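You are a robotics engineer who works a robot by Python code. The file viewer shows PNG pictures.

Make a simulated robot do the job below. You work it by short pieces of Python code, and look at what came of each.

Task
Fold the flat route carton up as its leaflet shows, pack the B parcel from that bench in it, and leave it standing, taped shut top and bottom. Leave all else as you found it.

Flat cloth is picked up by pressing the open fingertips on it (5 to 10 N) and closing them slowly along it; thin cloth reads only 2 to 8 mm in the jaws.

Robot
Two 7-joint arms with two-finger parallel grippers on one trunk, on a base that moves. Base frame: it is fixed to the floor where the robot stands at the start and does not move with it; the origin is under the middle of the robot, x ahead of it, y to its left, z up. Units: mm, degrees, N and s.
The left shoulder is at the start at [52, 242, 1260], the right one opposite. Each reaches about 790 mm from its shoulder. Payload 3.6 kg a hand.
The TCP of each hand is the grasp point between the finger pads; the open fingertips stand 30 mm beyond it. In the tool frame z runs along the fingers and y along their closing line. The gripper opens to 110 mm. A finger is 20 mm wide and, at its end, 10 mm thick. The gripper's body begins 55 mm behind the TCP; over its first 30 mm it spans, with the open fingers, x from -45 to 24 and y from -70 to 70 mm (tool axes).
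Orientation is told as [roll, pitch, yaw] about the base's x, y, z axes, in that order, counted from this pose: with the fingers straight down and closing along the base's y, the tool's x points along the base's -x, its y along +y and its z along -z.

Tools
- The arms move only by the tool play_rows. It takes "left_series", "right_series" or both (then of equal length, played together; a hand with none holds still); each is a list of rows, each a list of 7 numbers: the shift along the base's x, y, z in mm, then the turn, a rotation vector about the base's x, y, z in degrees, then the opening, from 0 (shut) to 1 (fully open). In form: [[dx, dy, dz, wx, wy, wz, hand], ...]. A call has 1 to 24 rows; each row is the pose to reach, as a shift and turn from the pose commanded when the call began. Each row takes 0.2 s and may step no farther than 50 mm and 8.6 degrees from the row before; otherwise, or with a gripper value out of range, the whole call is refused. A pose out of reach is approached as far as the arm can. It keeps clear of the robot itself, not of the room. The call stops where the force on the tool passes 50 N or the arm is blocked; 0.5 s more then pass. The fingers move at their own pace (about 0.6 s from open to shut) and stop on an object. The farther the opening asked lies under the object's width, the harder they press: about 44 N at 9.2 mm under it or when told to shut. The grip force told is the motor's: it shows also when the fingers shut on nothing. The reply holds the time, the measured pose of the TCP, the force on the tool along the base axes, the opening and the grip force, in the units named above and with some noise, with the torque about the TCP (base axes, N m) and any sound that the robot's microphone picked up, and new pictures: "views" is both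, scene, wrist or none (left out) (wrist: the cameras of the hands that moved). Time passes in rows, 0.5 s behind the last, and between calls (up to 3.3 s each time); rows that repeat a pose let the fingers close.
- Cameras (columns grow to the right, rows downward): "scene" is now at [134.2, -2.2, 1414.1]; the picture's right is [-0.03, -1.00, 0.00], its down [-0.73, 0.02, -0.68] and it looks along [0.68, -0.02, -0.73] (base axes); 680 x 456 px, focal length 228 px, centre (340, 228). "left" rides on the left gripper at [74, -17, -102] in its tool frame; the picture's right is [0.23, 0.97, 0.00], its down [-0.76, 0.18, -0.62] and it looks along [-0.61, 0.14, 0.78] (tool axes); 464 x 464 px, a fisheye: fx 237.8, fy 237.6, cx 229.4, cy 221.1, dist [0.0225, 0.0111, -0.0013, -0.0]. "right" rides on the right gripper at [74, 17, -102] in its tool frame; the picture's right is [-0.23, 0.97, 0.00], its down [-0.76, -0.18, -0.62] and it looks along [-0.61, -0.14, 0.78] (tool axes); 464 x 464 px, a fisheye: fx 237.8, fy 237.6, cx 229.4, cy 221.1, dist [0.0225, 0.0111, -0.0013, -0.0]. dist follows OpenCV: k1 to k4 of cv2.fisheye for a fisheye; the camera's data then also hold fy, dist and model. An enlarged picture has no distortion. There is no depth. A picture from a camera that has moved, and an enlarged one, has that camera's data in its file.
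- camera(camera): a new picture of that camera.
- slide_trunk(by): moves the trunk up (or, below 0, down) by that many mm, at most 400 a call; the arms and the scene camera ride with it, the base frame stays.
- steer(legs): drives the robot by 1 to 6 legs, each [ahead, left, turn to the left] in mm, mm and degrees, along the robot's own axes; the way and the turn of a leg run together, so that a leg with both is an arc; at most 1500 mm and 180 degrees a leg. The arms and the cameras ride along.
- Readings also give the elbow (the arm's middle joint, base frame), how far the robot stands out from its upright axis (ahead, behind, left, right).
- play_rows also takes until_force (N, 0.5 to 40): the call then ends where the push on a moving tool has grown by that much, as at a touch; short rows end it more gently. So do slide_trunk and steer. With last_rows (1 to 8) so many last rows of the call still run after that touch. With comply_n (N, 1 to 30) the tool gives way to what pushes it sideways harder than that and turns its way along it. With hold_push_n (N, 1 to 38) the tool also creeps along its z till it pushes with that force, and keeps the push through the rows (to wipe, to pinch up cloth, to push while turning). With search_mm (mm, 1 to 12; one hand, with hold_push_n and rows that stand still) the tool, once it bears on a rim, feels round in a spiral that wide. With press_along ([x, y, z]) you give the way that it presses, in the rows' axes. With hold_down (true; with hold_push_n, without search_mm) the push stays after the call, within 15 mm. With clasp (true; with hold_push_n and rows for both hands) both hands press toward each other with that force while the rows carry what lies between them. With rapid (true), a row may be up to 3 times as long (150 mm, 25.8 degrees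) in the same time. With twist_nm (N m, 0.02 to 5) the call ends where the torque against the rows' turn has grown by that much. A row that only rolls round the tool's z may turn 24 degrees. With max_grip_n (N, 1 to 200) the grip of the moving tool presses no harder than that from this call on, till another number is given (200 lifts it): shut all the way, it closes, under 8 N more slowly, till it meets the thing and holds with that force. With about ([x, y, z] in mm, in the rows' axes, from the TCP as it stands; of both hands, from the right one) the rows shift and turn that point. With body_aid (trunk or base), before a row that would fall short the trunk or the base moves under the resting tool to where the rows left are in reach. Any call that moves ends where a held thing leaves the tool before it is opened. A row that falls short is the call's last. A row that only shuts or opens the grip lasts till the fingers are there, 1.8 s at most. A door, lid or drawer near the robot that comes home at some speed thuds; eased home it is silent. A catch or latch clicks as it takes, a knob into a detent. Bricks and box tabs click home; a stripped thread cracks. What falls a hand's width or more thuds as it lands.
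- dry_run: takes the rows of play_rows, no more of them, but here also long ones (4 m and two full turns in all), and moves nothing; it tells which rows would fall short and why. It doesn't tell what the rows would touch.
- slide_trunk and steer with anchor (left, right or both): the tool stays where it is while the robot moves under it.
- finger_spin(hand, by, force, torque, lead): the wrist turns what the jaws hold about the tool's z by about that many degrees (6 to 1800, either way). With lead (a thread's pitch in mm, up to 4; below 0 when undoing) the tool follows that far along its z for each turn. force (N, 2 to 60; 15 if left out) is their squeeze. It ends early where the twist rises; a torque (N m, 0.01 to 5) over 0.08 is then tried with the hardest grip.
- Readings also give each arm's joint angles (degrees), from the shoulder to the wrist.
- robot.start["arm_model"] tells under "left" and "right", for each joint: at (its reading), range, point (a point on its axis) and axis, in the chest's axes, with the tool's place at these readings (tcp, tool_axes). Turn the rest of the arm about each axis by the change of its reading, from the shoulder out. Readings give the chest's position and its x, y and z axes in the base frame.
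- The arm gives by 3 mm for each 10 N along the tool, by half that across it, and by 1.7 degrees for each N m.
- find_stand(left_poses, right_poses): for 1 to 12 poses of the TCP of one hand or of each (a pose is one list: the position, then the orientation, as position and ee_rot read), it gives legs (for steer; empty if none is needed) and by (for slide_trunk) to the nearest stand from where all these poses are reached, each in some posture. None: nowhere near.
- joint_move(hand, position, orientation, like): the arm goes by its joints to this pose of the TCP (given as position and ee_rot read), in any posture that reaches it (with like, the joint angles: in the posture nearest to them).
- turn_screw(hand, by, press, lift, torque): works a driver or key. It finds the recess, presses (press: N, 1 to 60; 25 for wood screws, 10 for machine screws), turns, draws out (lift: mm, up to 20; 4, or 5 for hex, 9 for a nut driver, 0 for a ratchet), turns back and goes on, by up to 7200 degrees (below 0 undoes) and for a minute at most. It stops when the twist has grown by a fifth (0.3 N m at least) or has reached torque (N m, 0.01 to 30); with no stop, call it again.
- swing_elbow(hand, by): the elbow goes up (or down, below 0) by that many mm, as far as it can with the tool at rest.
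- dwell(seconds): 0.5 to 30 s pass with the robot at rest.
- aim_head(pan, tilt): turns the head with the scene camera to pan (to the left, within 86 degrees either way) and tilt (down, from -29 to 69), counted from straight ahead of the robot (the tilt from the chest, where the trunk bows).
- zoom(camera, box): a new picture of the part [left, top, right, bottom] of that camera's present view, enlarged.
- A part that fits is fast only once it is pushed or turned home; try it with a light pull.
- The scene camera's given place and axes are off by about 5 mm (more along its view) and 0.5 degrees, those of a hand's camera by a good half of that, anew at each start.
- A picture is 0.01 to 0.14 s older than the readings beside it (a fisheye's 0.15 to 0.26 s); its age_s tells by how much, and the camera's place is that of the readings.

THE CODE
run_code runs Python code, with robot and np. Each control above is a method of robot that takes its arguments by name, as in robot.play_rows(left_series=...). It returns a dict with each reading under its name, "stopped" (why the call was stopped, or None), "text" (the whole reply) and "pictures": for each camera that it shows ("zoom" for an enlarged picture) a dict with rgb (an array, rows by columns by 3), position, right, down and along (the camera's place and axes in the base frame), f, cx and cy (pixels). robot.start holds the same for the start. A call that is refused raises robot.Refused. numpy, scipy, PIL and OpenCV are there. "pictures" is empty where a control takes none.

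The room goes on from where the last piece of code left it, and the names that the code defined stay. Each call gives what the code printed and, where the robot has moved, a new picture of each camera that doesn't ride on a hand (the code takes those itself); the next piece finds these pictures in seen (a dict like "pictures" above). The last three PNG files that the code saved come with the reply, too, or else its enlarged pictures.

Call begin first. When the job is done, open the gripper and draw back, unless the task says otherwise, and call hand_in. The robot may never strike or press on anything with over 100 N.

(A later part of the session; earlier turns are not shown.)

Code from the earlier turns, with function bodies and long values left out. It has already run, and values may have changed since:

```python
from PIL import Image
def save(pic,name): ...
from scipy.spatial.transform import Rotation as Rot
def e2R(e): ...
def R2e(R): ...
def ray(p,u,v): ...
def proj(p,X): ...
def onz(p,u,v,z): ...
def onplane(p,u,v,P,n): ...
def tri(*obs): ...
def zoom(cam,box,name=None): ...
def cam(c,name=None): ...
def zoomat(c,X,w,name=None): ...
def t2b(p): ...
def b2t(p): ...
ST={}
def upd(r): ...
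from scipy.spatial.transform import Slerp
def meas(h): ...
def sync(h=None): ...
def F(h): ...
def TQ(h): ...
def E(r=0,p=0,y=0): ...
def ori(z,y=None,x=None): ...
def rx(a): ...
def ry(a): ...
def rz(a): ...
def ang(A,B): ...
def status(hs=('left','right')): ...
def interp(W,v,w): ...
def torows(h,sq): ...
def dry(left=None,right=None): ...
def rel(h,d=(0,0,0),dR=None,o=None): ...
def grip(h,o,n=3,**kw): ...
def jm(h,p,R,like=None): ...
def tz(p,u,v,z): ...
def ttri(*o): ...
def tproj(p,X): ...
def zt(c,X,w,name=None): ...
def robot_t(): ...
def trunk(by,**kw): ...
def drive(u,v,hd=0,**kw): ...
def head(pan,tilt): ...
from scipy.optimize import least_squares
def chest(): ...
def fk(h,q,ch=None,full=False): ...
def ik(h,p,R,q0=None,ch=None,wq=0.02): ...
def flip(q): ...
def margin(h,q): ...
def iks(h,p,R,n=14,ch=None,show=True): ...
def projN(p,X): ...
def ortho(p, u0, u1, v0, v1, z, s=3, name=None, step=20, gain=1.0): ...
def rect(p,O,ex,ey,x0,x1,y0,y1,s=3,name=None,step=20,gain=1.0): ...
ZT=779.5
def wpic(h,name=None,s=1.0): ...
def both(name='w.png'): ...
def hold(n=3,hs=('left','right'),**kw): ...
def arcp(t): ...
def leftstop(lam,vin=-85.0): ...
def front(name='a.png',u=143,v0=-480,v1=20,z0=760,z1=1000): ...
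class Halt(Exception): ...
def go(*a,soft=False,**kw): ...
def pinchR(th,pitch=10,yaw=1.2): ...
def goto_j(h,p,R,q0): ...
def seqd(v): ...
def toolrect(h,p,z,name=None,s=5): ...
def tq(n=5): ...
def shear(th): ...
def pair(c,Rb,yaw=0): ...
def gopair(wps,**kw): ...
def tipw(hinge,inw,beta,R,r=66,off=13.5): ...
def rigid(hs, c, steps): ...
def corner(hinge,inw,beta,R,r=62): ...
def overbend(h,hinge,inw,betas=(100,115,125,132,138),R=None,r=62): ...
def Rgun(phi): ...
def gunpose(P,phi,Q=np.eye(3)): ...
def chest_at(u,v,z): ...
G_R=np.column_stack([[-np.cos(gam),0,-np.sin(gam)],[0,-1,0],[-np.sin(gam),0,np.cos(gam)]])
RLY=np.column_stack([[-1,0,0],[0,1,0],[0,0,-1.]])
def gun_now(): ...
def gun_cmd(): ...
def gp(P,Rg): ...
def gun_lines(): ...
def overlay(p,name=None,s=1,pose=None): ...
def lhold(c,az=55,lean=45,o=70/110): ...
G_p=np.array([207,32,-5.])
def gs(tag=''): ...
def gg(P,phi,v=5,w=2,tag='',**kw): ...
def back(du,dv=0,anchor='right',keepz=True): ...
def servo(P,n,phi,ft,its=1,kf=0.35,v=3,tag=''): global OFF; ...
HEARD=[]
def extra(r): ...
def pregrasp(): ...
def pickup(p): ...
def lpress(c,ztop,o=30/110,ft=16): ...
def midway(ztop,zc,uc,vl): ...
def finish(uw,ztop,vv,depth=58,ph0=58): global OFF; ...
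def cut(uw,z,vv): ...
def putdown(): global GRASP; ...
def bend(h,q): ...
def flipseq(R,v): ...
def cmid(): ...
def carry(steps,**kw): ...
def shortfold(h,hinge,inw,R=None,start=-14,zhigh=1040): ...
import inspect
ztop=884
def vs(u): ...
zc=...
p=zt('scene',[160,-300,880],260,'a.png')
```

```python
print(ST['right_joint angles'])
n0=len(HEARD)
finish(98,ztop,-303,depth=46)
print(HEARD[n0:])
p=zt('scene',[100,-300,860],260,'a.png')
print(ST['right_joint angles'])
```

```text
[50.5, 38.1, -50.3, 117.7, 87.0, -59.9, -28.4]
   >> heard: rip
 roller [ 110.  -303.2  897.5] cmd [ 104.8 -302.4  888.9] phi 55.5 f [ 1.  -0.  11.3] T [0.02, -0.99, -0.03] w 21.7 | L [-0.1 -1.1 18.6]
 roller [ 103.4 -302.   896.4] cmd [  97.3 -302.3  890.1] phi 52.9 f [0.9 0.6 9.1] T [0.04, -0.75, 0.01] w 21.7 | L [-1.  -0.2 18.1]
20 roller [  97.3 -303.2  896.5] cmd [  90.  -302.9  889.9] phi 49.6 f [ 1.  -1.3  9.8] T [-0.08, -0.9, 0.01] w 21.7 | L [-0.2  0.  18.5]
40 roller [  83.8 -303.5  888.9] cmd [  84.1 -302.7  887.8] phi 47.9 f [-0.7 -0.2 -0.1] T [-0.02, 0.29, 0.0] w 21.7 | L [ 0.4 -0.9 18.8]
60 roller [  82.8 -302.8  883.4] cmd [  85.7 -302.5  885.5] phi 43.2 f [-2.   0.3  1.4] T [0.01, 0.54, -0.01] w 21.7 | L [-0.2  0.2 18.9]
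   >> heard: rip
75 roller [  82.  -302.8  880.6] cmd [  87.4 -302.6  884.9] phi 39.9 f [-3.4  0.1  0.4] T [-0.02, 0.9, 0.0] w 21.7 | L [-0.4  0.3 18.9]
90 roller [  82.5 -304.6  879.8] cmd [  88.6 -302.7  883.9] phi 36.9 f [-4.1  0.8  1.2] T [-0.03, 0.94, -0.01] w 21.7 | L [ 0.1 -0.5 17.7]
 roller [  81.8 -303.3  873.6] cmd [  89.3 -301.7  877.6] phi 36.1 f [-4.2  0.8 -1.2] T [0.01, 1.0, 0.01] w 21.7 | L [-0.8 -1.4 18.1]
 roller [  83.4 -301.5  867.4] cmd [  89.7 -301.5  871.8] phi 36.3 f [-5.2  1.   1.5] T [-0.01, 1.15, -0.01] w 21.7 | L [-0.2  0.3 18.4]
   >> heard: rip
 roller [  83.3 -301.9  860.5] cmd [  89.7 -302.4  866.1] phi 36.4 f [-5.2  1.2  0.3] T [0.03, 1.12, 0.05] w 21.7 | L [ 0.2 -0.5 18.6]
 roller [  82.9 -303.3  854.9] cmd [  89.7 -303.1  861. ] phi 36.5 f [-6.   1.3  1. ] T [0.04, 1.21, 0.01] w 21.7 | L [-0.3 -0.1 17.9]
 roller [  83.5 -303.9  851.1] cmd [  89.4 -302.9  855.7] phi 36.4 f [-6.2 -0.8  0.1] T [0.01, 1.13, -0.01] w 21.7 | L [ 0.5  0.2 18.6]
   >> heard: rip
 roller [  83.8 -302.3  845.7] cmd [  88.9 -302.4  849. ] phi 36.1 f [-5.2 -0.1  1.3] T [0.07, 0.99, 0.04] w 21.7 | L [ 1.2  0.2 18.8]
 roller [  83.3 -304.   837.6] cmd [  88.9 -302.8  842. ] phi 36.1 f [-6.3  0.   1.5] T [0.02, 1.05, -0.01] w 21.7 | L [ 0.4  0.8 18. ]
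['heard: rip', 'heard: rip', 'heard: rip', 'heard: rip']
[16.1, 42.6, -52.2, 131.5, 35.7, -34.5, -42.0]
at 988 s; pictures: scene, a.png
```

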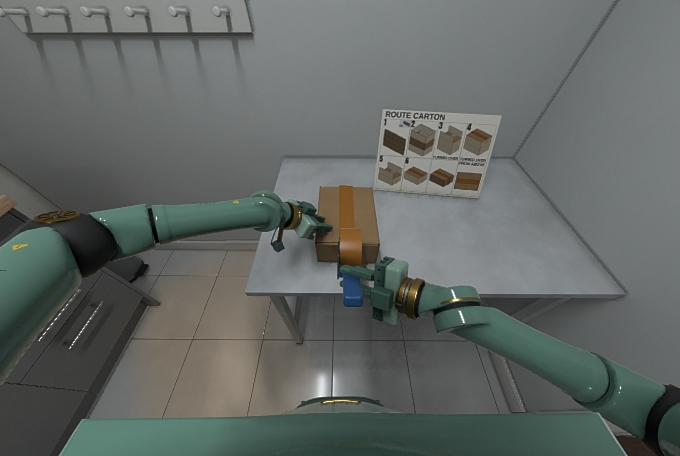

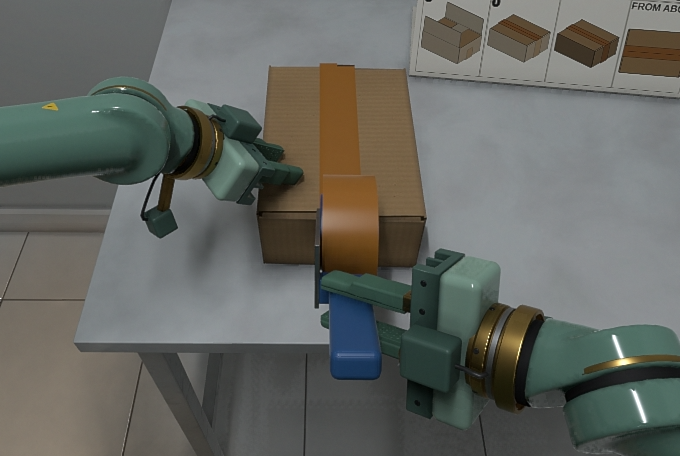

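```python
n0=len(HEARD)
cut(96,838,-303)
print(HEARD[n0:])
go(right=[gp([45,-400,865],Rgun(55))],v=15,quiet=True);gs()
p=zt('scene',[140,-300,860],260,'a.png')
```

```text
roller [  83.2 -303.5  841.7] cmd [  86.4 -302.2  842.2] phi 40.5 f [-2.7  0.5 -0.3] T [-0.0, 0.69, 0.0] w 21.7 | L [ 0.4 -0.7 18.8]
 roller [  83.1 -302.6  840.2] cmd [  87.6 -301.9  840. ] phi 45.6 f [-2.6  0.4  1. ] T [0.01, 0.71, 0.0] w 21.7 | L [ 0.3 -0.3 18. ]
   >> heard: snap
 roller [  83.4 -303.7  836.4] cmd [  89.  -302.2  838.7] phi 50.1 f [-6.2 -0.7  2.9] T [-0.17, 0.95, -0.16] w 21.7 | L [ 1.  -0.5 18.8]
 roller [  73.9 -301.6  836. ] cmd [  75.  -302.2  835.7] phi 48.7 f [0.3 0.2 1.3] T [-0.03, 0.35, 0.01] w 21.7 | L [-0.2  0.1 19.3]
 roller [  54.  -303.3  834.3] cmd [  54.  -302.2  835.7] phi 48.9 f [-0.2 -0.2  0.5] T [-0.1, 0.29, -0.01] w 21.7 | L [ 0.1 -0.1 19.1]
['heard: snap']
 roller [  43.8 -399.2  864.2] cmd [  45. -400.  865.] phi 54.5 f [-0.   0.4  0.7] T [-0.02, 0.29, 0.01] w 21.7 | L [-0.4 -0.6 18.8]
at 997 s; pictures: scene, a.png
```

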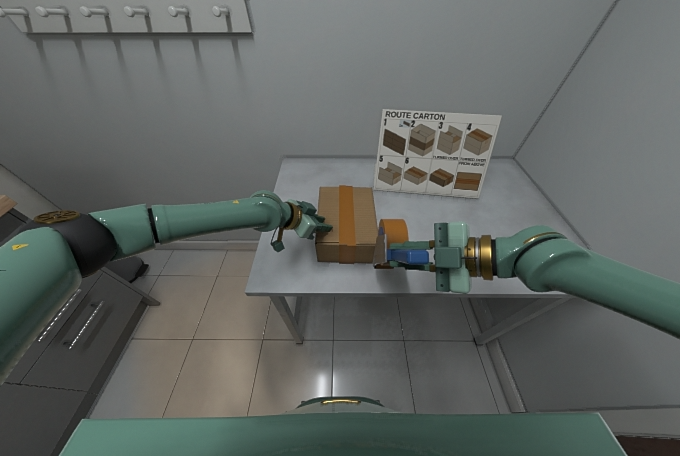

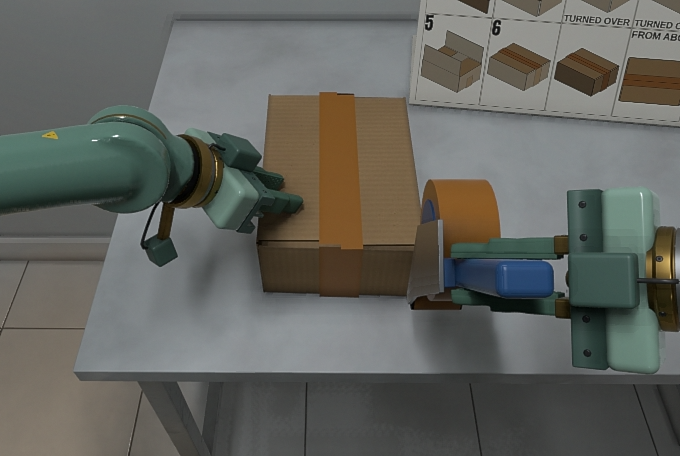

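```python
go(right=[gp([50,-470,890],Rgun(60)),gp([120,-600,940],Rgun(70))],v=20,quiet=True);gs()
go(left=rel('left',[0,0,16]),v=3,quiet=True)
go(left=[rel('left',[-10,40,60]),rel('left',[-40,110,120])],v=20)
robot.dwell(seconds=2)
p=zt('scene',[200,-300,860],220,'a.png')
p=zt('scene',[100,-300,835],130)
rect(p,[97,-300,779.5],[0,-1,0],[0,0,1],-110,110,-10,125,4,'b.png',step=10,gain=1.6)
```

```text
roller [ 121.5 -600.1  941.5] cmd [ 120. -600.  940.] phi 69.3 f [ 0.4 -0.1  0.2] T [-0.05, 0.23, 0.0] w 21.7 | L [ 0.2 -0.7 18.3]
L p [ 111.2 -111.9 1039.1] e [  0.  -45.  -55.2] F [-0.2  0.2 -0.5] T [0.0, 0.01, -0.02] w 30.0 gf 0.0 err [-0.6 -0.5  0.8] 0.2
at 1006 s; pictures: scene, a.png, b.png
```

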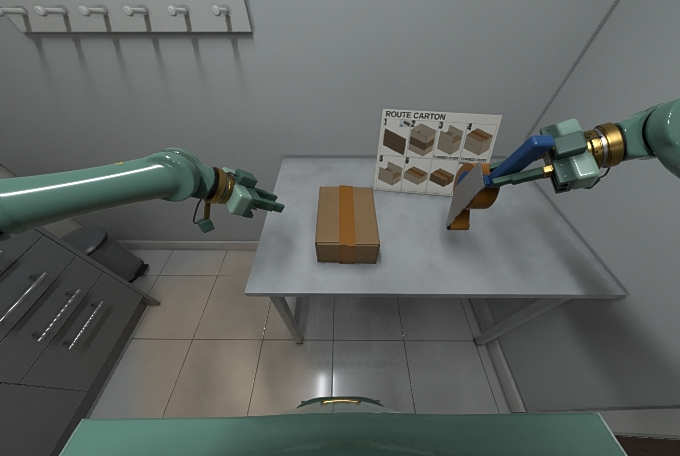

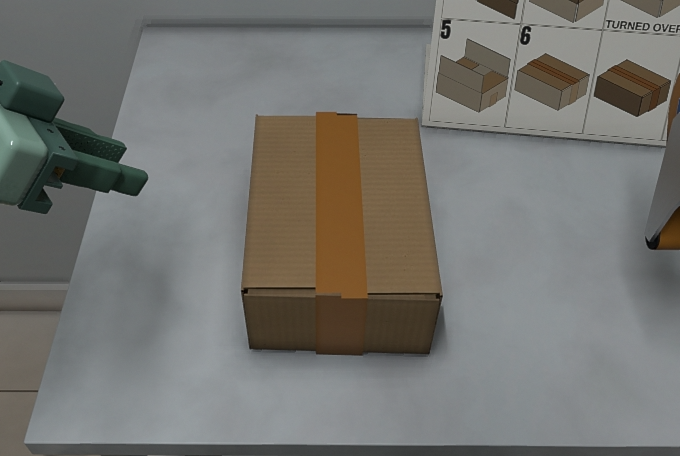

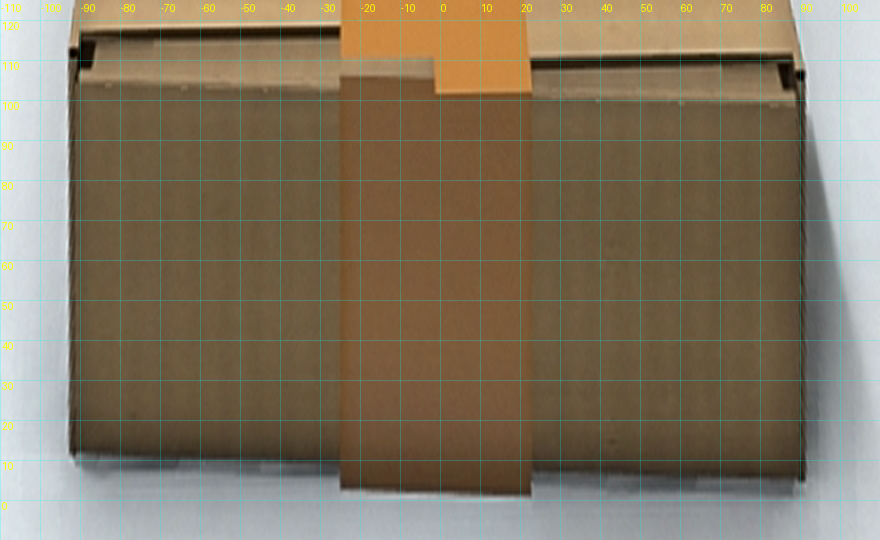

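```python
go(left=([60,-150,1060],E(0,0,-90),0.3),v=25,w=7)
drive(-235,-300)
Rv=ry(-10)@E(0,0,-180)
print(dry(left=[([300,-230,1030],E(0,0,-135),0.3),([385,-265,990],Rv,0.3),([390,-265,950],Rv,0.3)]))
status()
```

```text
L p [  59.4 -148.7 1060. ] e [  0.   -0.1 -90.1] F [ 0.3 -0.2  0.3] T [-0.02, -0.01, -0.03] w 32.5 gf 0.0 err [-0.6  1.3 -0. ] 0.1
robot (array([-239. , -300.1]), np.float64(0.3000000000000007)) None
every row is in reach
{'stopped': None, 'text': 'every row is in reach', 'every row is in reach': '', 'pictures': {}}
L p [ 234.4 -170.3 1058.6] e [  0.   -0.1 -90.1] F [ 0.7 -0.7  1.1] T [0.02, -0.0, 0.0] w 32.5 gf 0.1 err [0. 0. 0.] 0.0
R p [ 253.4 -625.  1145.6] e [-32.8 -50.3 115.9] F [ 0.1  0.6 -3.4] T [0.02, 0.2, 0.01] w 21.7 gf 43.8 err [0. 0. 0.] 0.0
at 1011 s; pictures: scene
```

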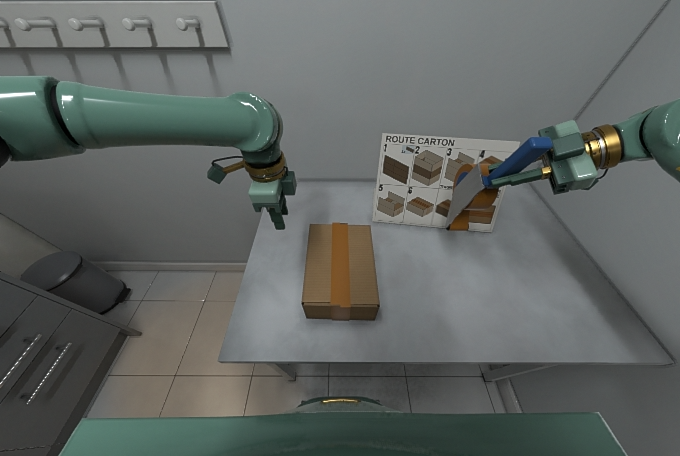

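```python
go(left=[([300,-230,1030],E(0,0,-135),0.3),([385,-265,990],Rv,0.3),([390,-265,950],Rv,0.3)],v=25,w=7)
hold(2,('left',))
p=cam('left');Image.fromarray(p['rgb']).resize((928,928),Image.LANCZOS).save('a.png')
p=zt('left',[354,-298,835],200)
rect(p,[354,-298,779.5],[0,1,0],[0,0,1],-110,110,-10,125,4,'b.png',step=10,gain=1.6)
print(ST['left_joint angles'])
```

```text
L p [ 388.5 -264.9  948.3] e [  0.    9.9 179.9] F [-0.5  0.9 -0.9] T [-0.02, 0.03, 0.0] w 32.5 gf 0.0 err [-1.5  0.1 -1.7] 0.1
L p [ 388.1 -264.5  948.5] e [  0.    9.8 179.9] F [ 0.3  0.1 -0.7] T [0.02, -0.0, -0.01] w 32.5 gf 0.3 err [-1.9  0.5 -1.5] 0.2
[81.8, -5.4, -89.6, 31.5, 100.0, -85.3, -116.6]
at 1015 s; pictures: scene, a.png, b.png
```

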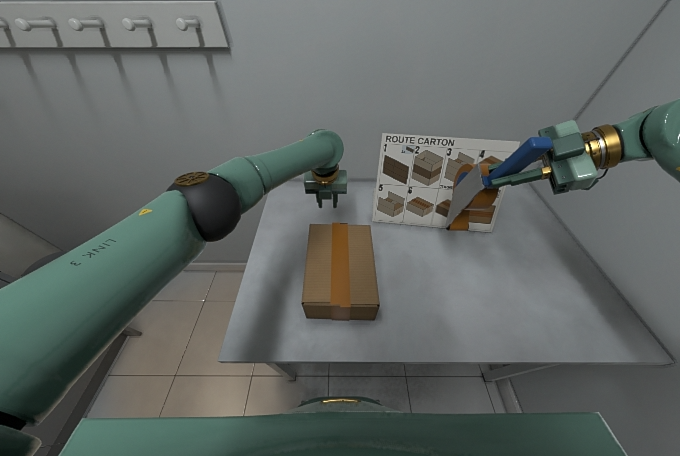

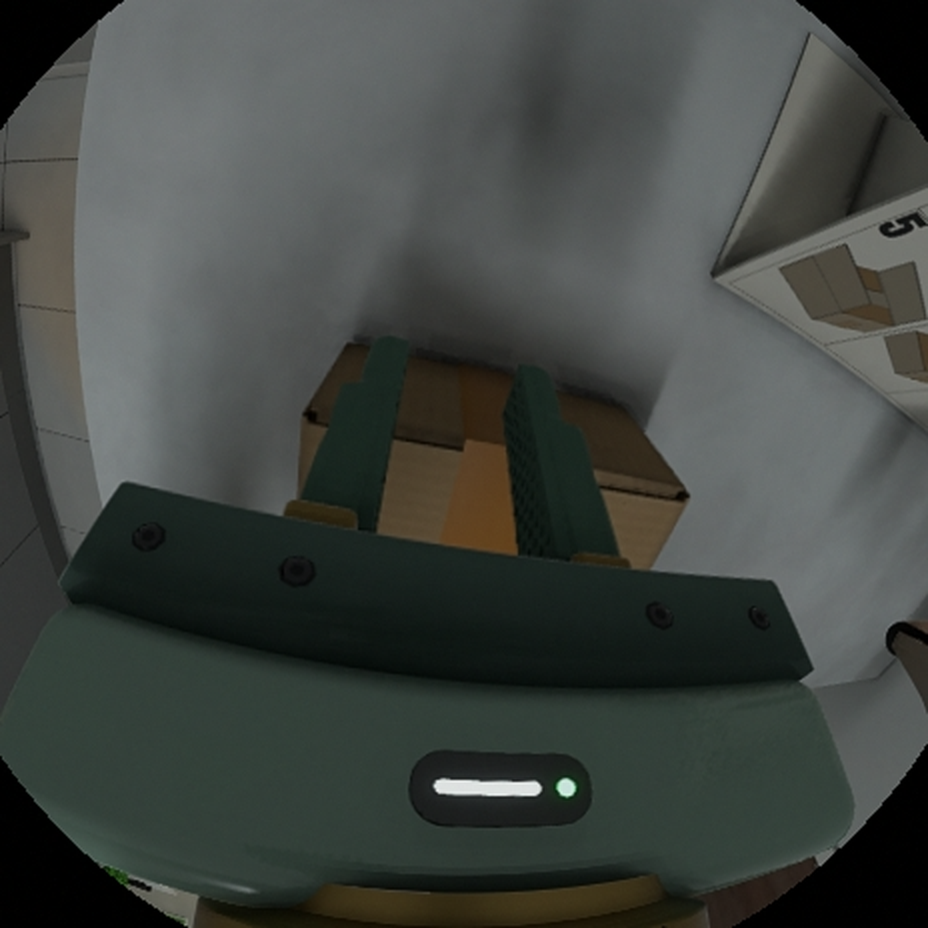

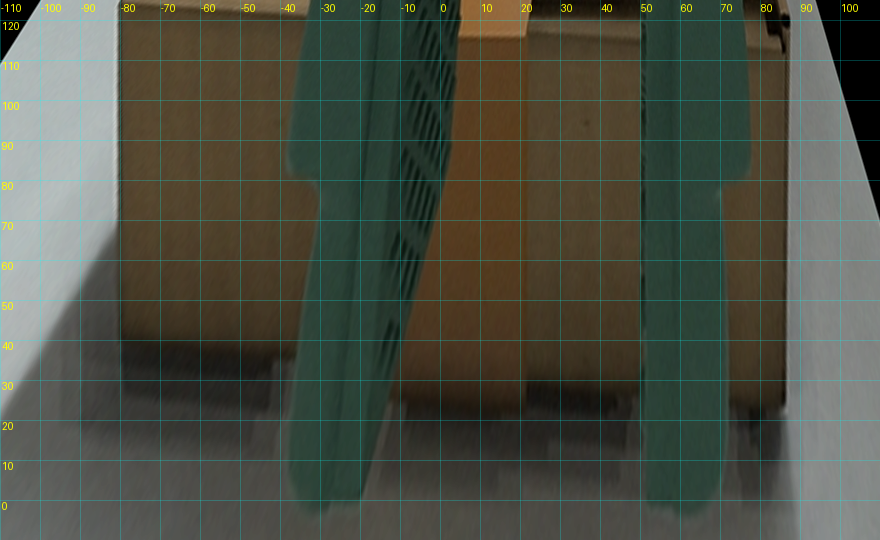

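```python
go(left=([385,-275,955],Rv,1.0),v=10)
hold(3,('left',))
p=zt('left',[350,-298,835],200,'a.png')
rect(p,[346,-298,779.5],[0,1,0],[0,0,1],-110,110,-10,125,4,'b.png',step=10,gain=1.6)
go(left=[([370,-255,1000],Rv,0.6),([280,-200,1040],E(0,0,-135),0.6),([190,-110,1070],E(0,0,-70),0.6)],v=25,w=7)
```

```text
L p [ 384.8 -275.4  953.7] e [ -0.1   9.8 179.7] F [-0.8  0.1  0.7] T [-0.01, -0.01, 0.0] w 110.1 gf 0.2 err [-0.2 -0.4 -1.3] 0.4
L p [ 384.9 -275.4  953.6] e [ -0.1   9.8 179.8] F [ 0.3 -0.2 -0.3] T [-0.02, -0.02, 0.0] w 110.1 gf 0.1 err [-0.1 -0.4 -1.4] 0.3
L p [ 190.1 -110.7 1070.8] e [ -0.1  -0.1 -70. ] F [ 1.3  0.7 -0.4] T [-0.02, 0.03, 0.01] w 66.0 gf 0.0 err [ 0.1 -0.7  0.8] 0.1
at 1021 s; pictures: scene, a.png, b.png
```

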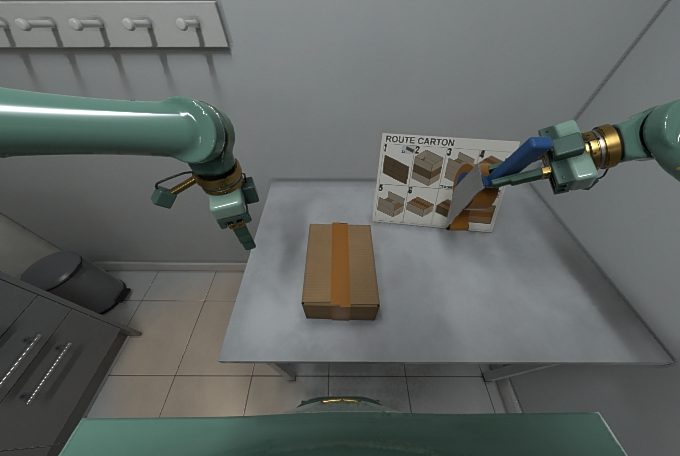

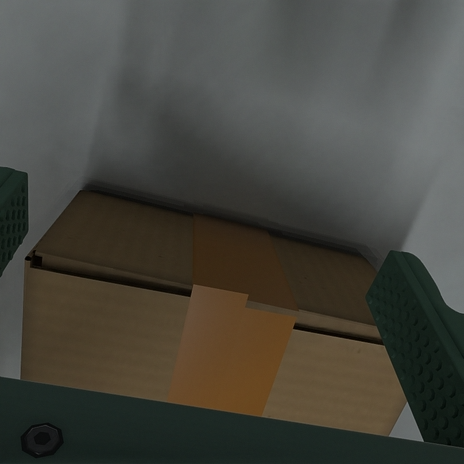

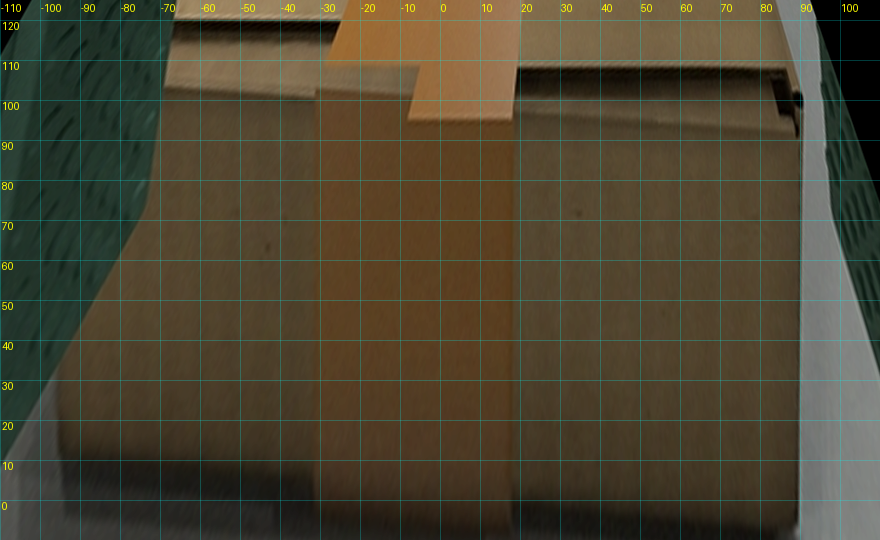

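```python
drive(-300,-400)
gs()
go(right=gp([250,-660,905],Rgun(75)),v=20,quiet=True)
sl=Slerp([0,1],Rot.from_matrix([RLY,Rgun(75)]))
wps=[gp(np.array([345,-830,850])*(1-s)+np.array([250,-660,905])*s+[0,0,40*np.sin(np.pi*s)],sl(s).as_matrix()) for s in np.linspace(1,0,9)[1:]]
go(right=wps,v=30,w=6)
hold(2,('right',))
p=cam('scene')
ortho(p,-60,660,-1160,-150,ZT,1,'a.png',step=50,gain=1.3)
overlay(zt('scene',[250,-800,850],420),'b.png')
print(b2t(ST['right_elbow']),ST['stands out'],robot_t(),ST['right_joint angles'])
```

```text
robot (array([-297.2, -398.4]), np.float64(0.40000000000000124)) None
 roller [ 234.2 -716.8  940. ] cmd [ 234.2 -716.8  940. ] phi 69.8 f [-0.  -0.3 -0.9] T [-0.02, 0.21, 0.0] w 21.7 | L [-0.8 -0.2  0. ]
R p [ 134.5 -798.3  855. ] e [   0.5   34.5 -179.7] F [-0.1  0.4 -3.7] T [-0.05, 0.39, 0.0] w 21.7 gf 43.7 err [-3.5 -0.3 -0. ] 0.6
R p [ 134.6 -798.6  854.7] e [   0.4   34.5 -179.7] F [ 0.4  0.2 -3.3] T [-0.09, 0.4, 0.01] w 21.7 gf 44.1 err [-3.4 -0.6 -0.3] 0.6
[-193.6 -927.5 1151.9] [490.0, 327.0, 505.0, 602.0] (array([-297.2, -398.3]), np.float64(0.40000000000000124)) [20.7, 71.2, -52.2, 107.8, 39.0, -46.5, -111.1]
at 1031 s; pictures: scene, a.png, b.png
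```

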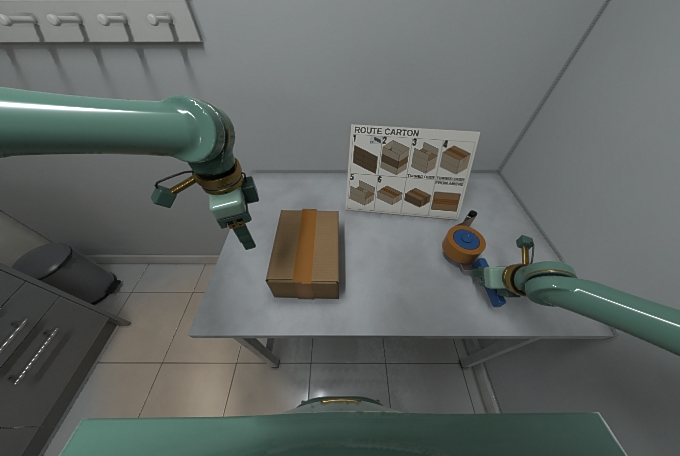

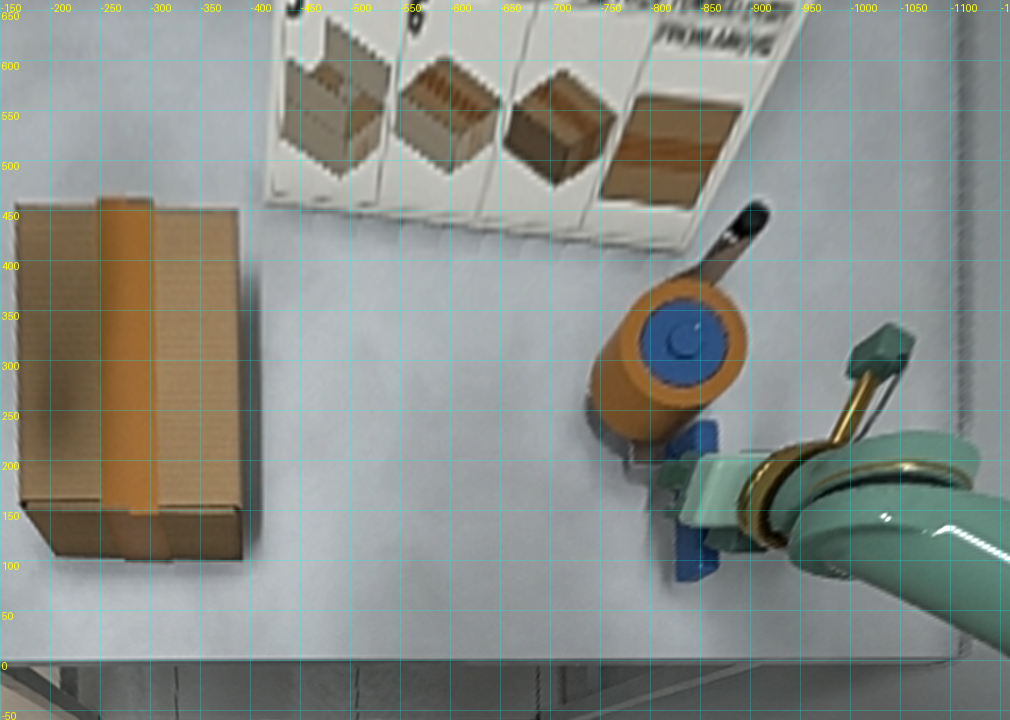

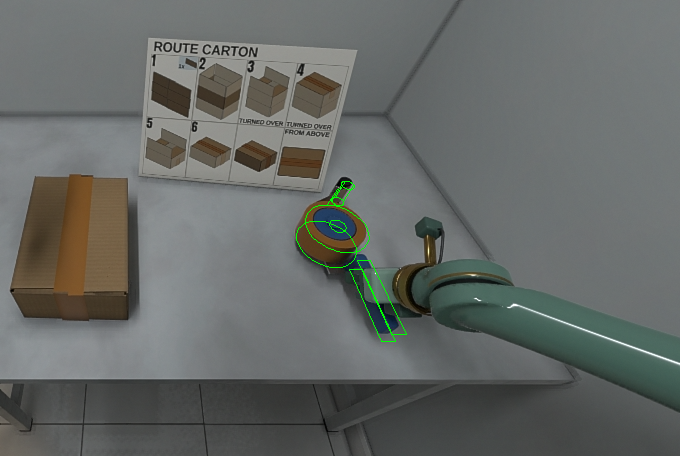

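```python
def chk():
    rt=robot_t()[0]
    print('elbow',b2t(ST['right_elbow']),'rightmost v',rt[1]-ST['stands out'][3],'q',ST['right_joint angles']);gs()
RF=rz(8.8)@RLY
go(right=gp([360,-900,850],rz(4)@RLY),v=15,quiet=True);chk()
go(right=gp([405,-960,850],RF),v=15,quiet=True);chk()
print(dry(right=gp([440,-985,850],RF))['text'])
```

```text
elbow [-194.8 -939.3 1178.2] rightmost v -999.3109295260151 q [27.7, 76.4, -59.0, 93.2, 58.6, -27.0, -142.2]
 roller [ 358.  -900.   849.6] cmd [ 360. -900.  850.] phi -0.0 f [-0.2 -0.2  0.2] T [-0.12, 0.33, 0.02] w 21.7 | L [-0.3  1.  -0.1]
   >> right hand out of reach, approached as far as the arm can: row 4 (row 4: joint 7 at its end (1 is at the shoulder); short by 14.0 mm and 1.0 degrees)
!! short right [-23.9  38.4   1. ] 2.782942485410773
STOP 
Traceback (most recent call last):
  File "code143", line 6, in <module>
    go(right=gp([405,-960,850],RF),v=15,quiet=True);chk()
    ~~^^^^^^^^^^^^^^^^^^^^^^^^^^^^^^^^^^^^^^^^^^^^^
  File "code32", line 6, in go
    if r['bad'] and not soft and not ('until_force' in kw and r['stopped'] and 'as was asked' in r['stopped']): raise Halt(r['stopped'])
                                                                                                                ^^^^^^^^^^^^^^^^^^^^^^^^
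Halt: None
at 1034 s; pictures: scene
```

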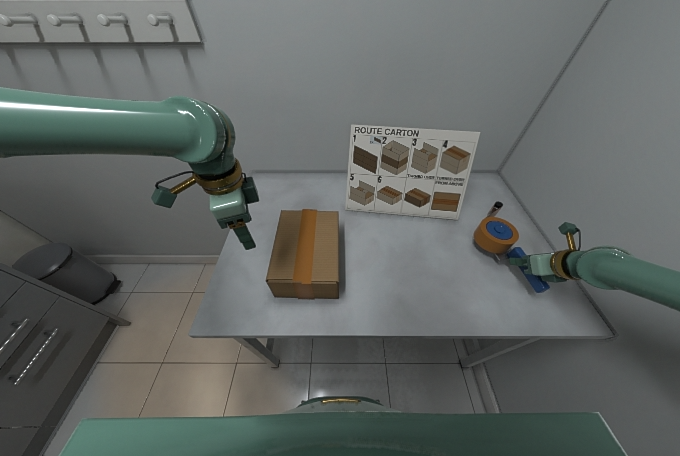

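```python
sync();chk();status()
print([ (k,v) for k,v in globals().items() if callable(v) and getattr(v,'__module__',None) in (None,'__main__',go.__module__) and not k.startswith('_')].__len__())
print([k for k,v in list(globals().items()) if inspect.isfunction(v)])
am=robot.start['arm_model']['right']
print(am)
```

```text
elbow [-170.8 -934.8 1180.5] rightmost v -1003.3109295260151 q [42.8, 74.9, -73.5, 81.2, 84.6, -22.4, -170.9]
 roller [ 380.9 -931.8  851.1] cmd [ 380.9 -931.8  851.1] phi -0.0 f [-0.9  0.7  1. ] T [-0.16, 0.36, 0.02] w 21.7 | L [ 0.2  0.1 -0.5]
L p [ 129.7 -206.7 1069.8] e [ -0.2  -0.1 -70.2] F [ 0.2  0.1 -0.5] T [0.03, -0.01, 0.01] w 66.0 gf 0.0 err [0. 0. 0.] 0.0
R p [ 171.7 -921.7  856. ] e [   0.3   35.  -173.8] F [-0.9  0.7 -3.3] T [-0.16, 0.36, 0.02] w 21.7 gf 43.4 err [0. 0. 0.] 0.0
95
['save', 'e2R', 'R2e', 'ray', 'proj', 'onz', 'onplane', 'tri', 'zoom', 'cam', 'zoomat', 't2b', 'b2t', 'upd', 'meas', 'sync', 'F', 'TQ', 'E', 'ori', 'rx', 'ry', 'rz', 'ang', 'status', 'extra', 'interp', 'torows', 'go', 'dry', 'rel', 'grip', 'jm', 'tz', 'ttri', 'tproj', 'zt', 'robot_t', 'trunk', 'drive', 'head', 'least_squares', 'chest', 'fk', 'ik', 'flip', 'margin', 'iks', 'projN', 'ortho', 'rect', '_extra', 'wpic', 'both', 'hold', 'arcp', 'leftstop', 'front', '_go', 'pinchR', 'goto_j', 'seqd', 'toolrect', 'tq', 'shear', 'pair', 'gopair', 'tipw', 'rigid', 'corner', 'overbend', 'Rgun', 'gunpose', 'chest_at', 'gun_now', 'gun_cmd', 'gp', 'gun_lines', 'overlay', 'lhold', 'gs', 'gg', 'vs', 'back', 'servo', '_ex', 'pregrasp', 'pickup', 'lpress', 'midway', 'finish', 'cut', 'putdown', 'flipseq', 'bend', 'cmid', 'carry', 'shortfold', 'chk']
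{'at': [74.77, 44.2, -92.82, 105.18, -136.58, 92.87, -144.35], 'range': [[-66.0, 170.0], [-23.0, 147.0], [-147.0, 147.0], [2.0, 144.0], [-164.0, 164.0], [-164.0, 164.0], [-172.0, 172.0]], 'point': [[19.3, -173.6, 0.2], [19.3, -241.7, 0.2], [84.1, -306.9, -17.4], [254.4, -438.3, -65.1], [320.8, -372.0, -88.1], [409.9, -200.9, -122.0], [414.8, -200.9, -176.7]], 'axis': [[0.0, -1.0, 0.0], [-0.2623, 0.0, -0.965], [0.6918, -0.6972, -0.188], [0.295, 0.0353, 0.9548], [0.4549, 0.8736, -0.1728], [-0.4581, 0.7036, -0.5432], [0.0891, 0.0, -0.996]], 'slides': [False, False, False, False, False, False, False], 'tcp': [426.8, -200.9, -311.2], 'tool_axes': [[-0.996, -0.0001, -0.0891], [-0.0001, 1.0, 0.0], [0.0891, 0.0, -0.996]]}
at 1034 s; pictures: none, as the robot has not moved
```

```python
cp,cR=chest();rt=robot_t()[0]
def chs(u,v,dz=0): return (cp+[u-rt[0],v-rt[1],dz],cR)
qn=np.array(ST['right_joint angles'])
for yaw in [8.8,3]:
  pf,Rf=gp([518,-1014,810],rz(yaw)@RLY)
  for (u,v) in [(-200,-450),(-200,-510),(-200,-560),(-250,-510),(-250,-560),(-300,-560)]:
    res=[]
    for q3 in [-20,-40,-60,-80,-100]:
        q0=qn.copy();q0[2]=q3
        def f(q):
            P,Rr=fk('right',q,chs(u,v));return np.r_[P-pf,3*np.degrees(Rot.from_matrix(Rr@Rf.T).as_rotvec()),1.0*(q[2]-q3)]
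        s=least_squares(f,q0,max_nfev=80)
        q=s.x
        if np.linalg.norm(s.fun[:6])<2:
            el=fk('right',q,chs(u,v),True)[2][3]
            print(yaw,(u,v),np.round(q),'m',round(margin('right',q)),'elbow',np.round(el))
```

```text
8.8 (-200, -450) [ -97.  148.  -20.   50.   88.   49. -131.] m -31 elbow [ 101. -864. 1185.]
8.8 (-200, -450) [  32.   55.  -40.   50.  104.  -41. -210.] m -38 elbow [ -40. -937. 1101.]
8.8 (-200, -450) [  40.   59.  -60.   50.  117.  -33. -214.] m -42 elbow [ -30. -945. 1123.]
8.8 (-200, -450) [  50.   60.  -80.   50.  132.  -27. -221.] m -49 elbow [ -18. -949. 1141.]
8.8 (-200, -450) [  60.   60. -100.   50.  152.  -23. -233.] m -61 elbow [  -5. -949. 1157.]
8.8 (-200, -510) [ -90.  155.  -20.   66.  101.   46. -144.] m -24 elbow [ 126. -892. 1214.]
8.8 (-200, -510) [  27.   56.  -40.   66.   85.  -37. -187.] m -15 elbow [  -57. -1002.  1098.]
8.8 (-200, -510) [  37.   61.  -60.   66.   91.  -29. -186.] m -14 elbow [  -44. -1012.  1125.]
8.8 (-200, -510) [  49.   63.  -80.   66.   98.  -21. -188.] m -16 elbow [  -28. -1017.  1147.]
8.8 (-200, -510) [  61.   63. -100.   66.  108.  -14. -193.] m -21 elbow [  -12. -1017.  1166.]
8.8 (-200, -560) [ -87.  161.  -20.   75.  112.   46. -152.] m -21 elbow [ 142. -911. 1227.]
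8.8 (-200, -560) [  25.   55.  -40.   75.   70.  -39. -169.] m 3 elbow [  -62. -1048.  1090.]
8.8 (-200, -560) [  36.   60.  -60.   75.   71.  -30. -164.] m 8 elbow [  -45. -1060.  1120.]
8.8 (-200, -560) [  48.   62.  -80.   75.   70.  -23. -158.] m 14 elbow [  -28. -1065.  1145.]
8.8 (-200, -560) [  61.   62. -100.   75.   67.  -16. -149.] m 23 elbow [   -9. -1065.  1166.]
8.8 (-250, -510) [  33.   41.  -20.   50.   78.  -51. -198.] m -26 elbow [ -61. -948. 1062.]
8.8 (-250, -510) [  38.   47.  -40.   50.   89.  -42. -197.] m -25 elbow [ -57. -967. 1086.]
8.8 (-250, -510) [  45.   51.  -60.   50.  100.  -34. -197.] m -25 elbow [ -48. -979. 1109.]
8.8 (-250, -510) [  54.   53.  -80.   50.  112.  -27. -201.] m -29 elbow [ -36. -984. 1130.]
8.8 (-250, -510) [  63.   53. -100.   50.  130.  -21. -210.] m -38 elbow [ -22. -984. 1149.]
8.8 (-250, -560) [  28.   39.  -20.   61.   68.  -52. -184.] m -12 elbow [ -75. -991. 1047.]
8.8 (-250, -560) [  34.   47.  -40.   61.   75.  -43. -179.] m -7 elbow [  -68. -1017.  1077.]
8.8 (-250, -560) [  43.   52.  -60.   61.   81.  -34. -176.] m -4 elbow [  -55. -1031.  1105.]
8.8 (-250, -560) [  53.   54.  -80.   61.   87.  -26. -174.] m -2 elbow [  -40. -1037.  1130.]
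8.8 (-250, -560) [  64.   54. -100.   61.   94.  -18. -175.] m -3 elbow [  -23. -1037.  1154.]
8.8 (-300, -560) [  42.   31.  -20.   40.   69.  -51. -197.] m -25 elbow [ -62. -955. 1065.]
8.8 (-300, -560) [  46.   37.  -40.   40.   81.  -44. -194.] m -22 elbow [ -60. -973. 1082.]
8.8 (-300, -560) [  52.   40.  -60.   40.   93.  -37. -194.] m -22 elbow [ -54. -984. 1100.]
8.8 (-300, -560) [  58.   42.  -80.   40.  107.  -30. -196.] m -24 elbow [ -44. -989. 1119.]
8.8 (-300, -560) [  65.   42. -100.   40.  125.  -24. -202.] m -30 elbow [ -33. -989. 1136.]
3 (-200, -450) [ -92.  152.  -20.   59.   98.   44. -135.] m -26 elbow [ 116. -848. 1203.]
3 (-200, -450) [  29.   56.  -40.   59.   88.  -36. -188.] m -16 elbow [ -52. -941. 1100.]
3 (-200, -450) [  38.   60.  -60.   59.   96.  -28. -189.] m -17 elbow [ -39. -951. 1125.]
3 (-200, -450) [  49.   62.  -80.   59.  105.  -21. -192.] m -20 elbow [ -26. -955. 1146.]
3 (-200, -450) [  61.   62. -100.   59.  120.  -15. -200.] m -28 elbow [ -10. -955. 1164.]
3 (-200, -510) [ -88.  159.  -20.   72.  113.   43. -147.] m -22 elbow [ 137. -873. 1223.]
3 (-200, -510) [  25.   56.  -40.   72.   69.  -38. -165.] m 7 elbow [  -61. -1000.  1093.]
3 (-200, -510) [  36.   61.  -60.   72.   70.  -30. -159.] m 13 elbow [  -45. -1012.  1122.]
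3 (-200, -510) [  48.   63.  -80.   72.   69.  -23. -153.] m 19 elbow [  -29. -1017.  1146.]
3 (-200, -510) [  61.   63. -100.   72.   66.  -16. -145.] m 27 elbow [  -11. -1016.  1167.]
3 (-200, -560) [-86. 166. -20.  80. -34. -44.  49.] m -20 elbow [ 151. -887. 1233.]
3 (-200, -560) [  24.   54.  -40.   80.   57.  -42. -150.] m 22 elbow [  -63. -1042.  1082.]
3 (-200, -560) [  35.   59.  -60.   80.   55.  -35. -141.] m 31 elbow [  -44. -1057.  1114.]
3 (-200, -560) [  48.   61.  -80.   80.   52.  -29. -131.] m 41 elbow [  -25. -1062.  1140.]
3 (-200, -560) [  62.   61. -100.   80.   46.  -23. -119.] m 47 elbow [   -5. -1062.  1164.]
3 (-250, -510) [  29.   40.  -20.   58.   67.  -51. -181.] m -9 elbow [ -72. -945. 1052.]
3 (-250, -510) [  35.   47.  -40.   58.   74.  -41. -176.] m -4 elbow [ -65. -968. 1081.]
3 (-250, -510) [  44.   52.  -60.   58.   80.  -33. -173.] m -1 elbow [ -54. -981. 1107.]
3 (-250, -510) [  53.   54.  -80.   58.   87.  -25. -171.] m 1 elbow [ -40. -987. 1131.]
3 (-250, -510) [  64.   54. -100.   58.   94.  -18. -171.] m 1 elbow [ -24. -987. 1153.]
3 (-250, -560) [  26.   37.  -20.   67.   57.  -54. -169.] m 3 elbow [ -80. -983. 1038.]
3 (-250, -560) [  33.   46.  -40.   67.   62.  -44. -161.] m 11 elbow [  -71. -1012.  1070.]
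3 (-250, -560) [  42.   51.  -60.   67.   65.  -36. -154.] m 18 elbow [  -56. -1028.  1101.]
3 (-250, -560) [  53.   53.  -80.   67.   66.  -29. -147.] m 25 elbow [  -39. -1035.  1128.]
3 (-250, -560) [  64.   53. -100.   67.   66.  -21. -139.] m 33 elbow [  -21. -1035.  1153.]
3 (-300, -560) [  39.   30.  -20.   48.   58.  -51. -180.] m -8 elbow [ -73. -950. 1051.]
3 (-300, -560) [  43.   36.  -40.   48.   67.  -44. -174.] m -2 elbow [ -69. -972. 1073.]
3 (-300, -560) [  50.   41.  -60.   48.   76.  -37. -170.] m 2 elbow [ -60. -986. 1096.]
3 (-300, -560) [  58.   43.  -80.   48.   84.  -29. -168.] m 4 elbow [ -48. -993. 1118.]
3 (-300, -560) [  66.   43. -100.   48.   95.  -22. -168.] m 4 elbow [ -34. -993. 1140.]
at 1034 s; pictures: none, as the robot has not moved
```

```python
def sweep(qa,qb,n=21):
    Ls=np.vstack(gun_lines());out=[]
    for s in np.linspace(0,1,n):
        q=qa*(1-s)+qb*s;P,R,pts=fk('right',q,None,True)
        Rg=R@G_R.T;Pg=P-Rg@G_p;X=Pg+Ls@Rg.T
        out.append(np.r_[X.min(0),X.max(0),pts[3][1],pts[5][1]])
    out=np.array(out);print('gun min',out[:,:3].min(0),'max',out[:,3:6].max(0),'elbow v',out[:,6].min(),'wrist v',out[:,7].min())
for P,R in [([350,-860,930],rz(4)@RLY),([350,-840,960],rz(-10)@RLY),([350,-860,980],rz(-10)@ry(-10)@RLY),([340,-880,1000],rz(-15)@ry(-15)@RLY),([340,-850,950],rz(-15)@ry(-10)@RLY)]:
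    p,Rr=gp(P,R);qa,e=ik('right',p,Rr);qb,e2=ik('right',p,Rr,flip(qa))
    print(P,np.round(qa),round(e,1),np.round(qb),round(e2,1));sweep(qa,qb)
for (u,v) in [(-200,-450),(-220,-470),(-220,-490)]:
    pf,Rf=gp([518,-1014,810],RF)
    q,e=ik('right',pf,Rf,flip(qn),chs(u,v));pts=fk('right',q,chs(u,v),True)[2];print((u,v),np.round(q),round(e,1),'elbow',pts[3],'wrist',pts[5],pts[6])
```

```text
[350, -860, 930] [  43.   85.  -69.  111.   58.  -39. -127.] 0.0 [  44.   85.  -70.  111. -142.   39.   33.] 0.0
gun min [  44.6 -881.4  901.8] max [ 408.5 -640.7 1121.5] elbow v -949.0802541871567 wrist v -850.1521526403294
[350, -840, 960] [ 46.  75. -64. 122.  55. -71. -92.] 0.0 [ 100.   74. -125.  121. -161.   61.   66.] 1.7
gun min [  27.4 -853.9  890.1] max [ 424.6 -490.8 1201.6] elbow v -936.0729099124401 wrist v -754.791202038408
[350, -860, 980] [ 32.  77. -58. 121.  33. -61. -86.] 0.0 [  12.   74.  -31.  117. -161.   57.   43.] 24.2
gun min [  52.6 -872.7  913.3] max [ 402.2 -550.1 1184.7] elbow v -939.2123704487833 wrist v -796.3060276462015
[340, -880, 1000] [ 27.  75. -54. 122.  25. -67. -76.] 0.0 [  -3.   67.  -11.  117. -161.   56.   37.] 40.0
gun min [  62.4 -893.6  908.1] max [ 393.1 -556.9 1204.9] elbow v -936.4889379676968 wrist v -807.942819946446
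[340, -850, 950] [ 24.  67. -52. 120.  30. -72. -79.] 0.0 [  85.   72. -114.  115. -161.   56.   69.] 41.3
gun min [  35.9 -863.1  849.8] max [ 410.4 -487.7 1151.8] elbow v -929.3647483892162 wrist v -761.045906846111
(-200, -450) [ 40.  59. -60.  50. -80.  33. -51.] 0.0 elbow [ -30.1 -945.5 1122.8] wrist [  200.8 -1030.6   970.6] [  232.  -1025.8   925.6]
(-220, -470) [ 44.  56. -64.  49. -83.  32. -46.] 0.0 elbow [ -35.1 -956.9 1121.1] wrist [  200.8 -1030.6   970.6] [  232.  -1025.8   925.6]
(-220, -490) [ 45.  58. -68.  55. -87.  29. -36.] 0.0 elbow [ -37.7 -981.6 1127.1] wrist [  200.8 -1030.7   970.6] [  232.  -1025.9   925.6]
at 1034 s; pictures: none, as the robot has not moved
```

```python
qa=np.array(ST['right_joint angles']);p,Rr=meas('right');qb,e=ik('right',p,Rr,flip(qa));print(qa,np.round(qb,1),e)
sweep(qa,qb)
```

```text
[  42.8   74.9  -73.5   81.2   84.6  -22.4 -170.9] [  44.9   74.6  -76.1   80.8 -106.7   22.    -1.5] 0.00206192328671986
gun min [  77.4 -979.3  826.2] max [ 434.1 -791.4  991.4] elbow v -934.58625679288 wrist v -933.7507864186643
at 1034 s; pictures: none, as the robot has not moved
```

```python
trunk(100)
chk()
qa=np.array(ST['right_joint angles']);p,Rr=meas('right');qb,e=ik('right',p,Rr,flip(qa));print(qa,np.round(qb,1),e)
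sweep(qa,qb)
assert abs(qa[5])<30 and e<1
jm('right',p,Rr,like=qb)
chk()
overlay(cam('right'),'b.png',2)
```

```text
>> right hand out of reach, approached as far as the arm can: row 1
chest [-279.2 -399.3 1338.7] [-455.0, 309.0]
elbow [-160.1 -928.9 1274.4] rightmost v -1000.3109295260151 q [61.8, 73.4, -99.6, 78.8, 89.8, -17.2, -172.1]
 roller [ 380.1 -932.1  926.5] cmd [ 380.1 -932.1  926.5] phi -0.0 f [ 0.3 -0.3  0.3] T [-0.12, 0.35, 0.03] w 21.7 | L [ 0.5 -0.2  0.4]
[  61.8   73.4  -99.6   78.8   89.8  -17.2 -172.1] [  63.3   73.2 -101.6   78.6  -97.7   16.6   -1.1] 0.0020305364143060095
gun min [  78.  -970.7  901.7] max [ 427.7 -801.1 1038.3] elbow v -931.1089906595794 wrist v -933.3012840731651
Traceback (most recent call last):
  File "code149", line 6, in <module>
    jm('right',p,Rr,like=qb)
    ~~^^^^^^^^^^^^^^^^^^^^^^
  File "code6", line 77, in jm
    r=upd(robot.joint_move(hand=h,position=[float(x) for x in t2b(p)],orientation=[float(x) for x in R2e(RT@R)],**kw));extra(r);sync(h);status((h,));print(ST[h+'_joint angles']);return r
          ~~~~~~~~~~~~~~~~^^^^^^^^^^^^^^^^^^^^^^^^^^^^^^^^^^^^^^^^^^^^^^^^^^^^^^^^^^^^^^^^^^^^^^^^^^^^^^^^^^^^^^^^^^^
Refused: it found no way there; nothing moved
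at 1036 s; pictures: scene
```

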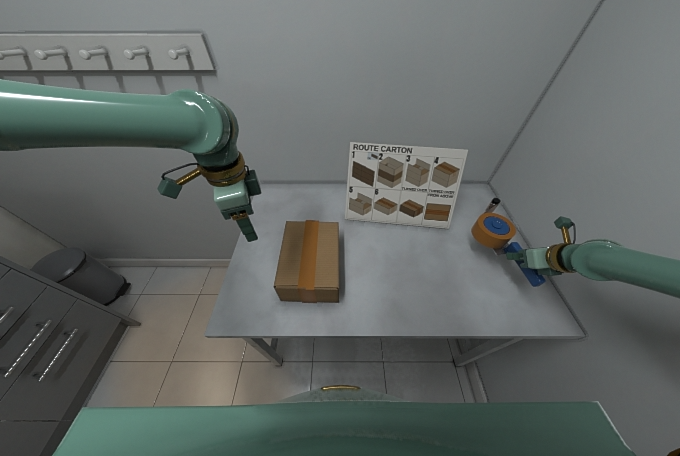

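```python
go(right=gp([372,-912,945],rz(4.5)@RLY),v=10,quiet=True);chk()
qa=np.array(ST['right_joint angles']);p,Rr=meas('right');qb,e=ik('right',p,Rr,flip(qa));print(qa,np.round(qb,1),e)
sweep(qa,qb)
assert abs(qa[5])<30 and e<1
jm('right',p,Rr,like=qb)
chk()
overlay(cam('right'),'b.png',2)
```

```text
elbow [-171.6 -936.8 1286.7] rightmost v -998.3109295260151 q [62.0, 76.3, -97.1, 88.4, 69.4, -22.9, -147.3]
 roller [ 373.1 -913.3  944.3] cmd [ 372. -912.  945.] phi 0.2 f [-0.1  0.6  0.7] T [-0.09, 0.36, -0.04] w 21.7 | L [-0.8 -0.1  0.2]
[  62.    76.3  -97.1   88.4   69.4  -22.9 -147.3] [  63.7   76.   -99.2   88.  -122.    22.4   21.8] 0.0019198091252160979
gun min [  70.2 -938.4  919.8] max [ 425.  -749.1 1076.5] elbow v -936.8636768379971 wrist v -904.5266155880388
Traceback (most recent call last):
  File "code150", line 5, in <module>
    jm('right',p,Rr,like=qb)
    ~~^^^^^^^^^^^^^^^^^^^^^^
  File "code6", line 77, in jm
    r=upd(robot.joint_move(hand=h,position=[float(x) for x in t2b(p)],orientation=[float(x) for x in R2e(RT@R)],**kw));extra(r);sync(h);status((h,));print(ST[h+'_joint angles']);return r
          ~~~~~~~~~~~~~~~~^^^^^^^^^^^^^^^^^^^^^^^^^^^^^^^^^^^^^^^^^^^^^^^^^^^^^^^^^^^^^^^^^^^^^^^^^^^^^^^^^^^^^^^^^^^
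Refused: it found no way there; nothing moved
at 1037 s; pictures: scene
```

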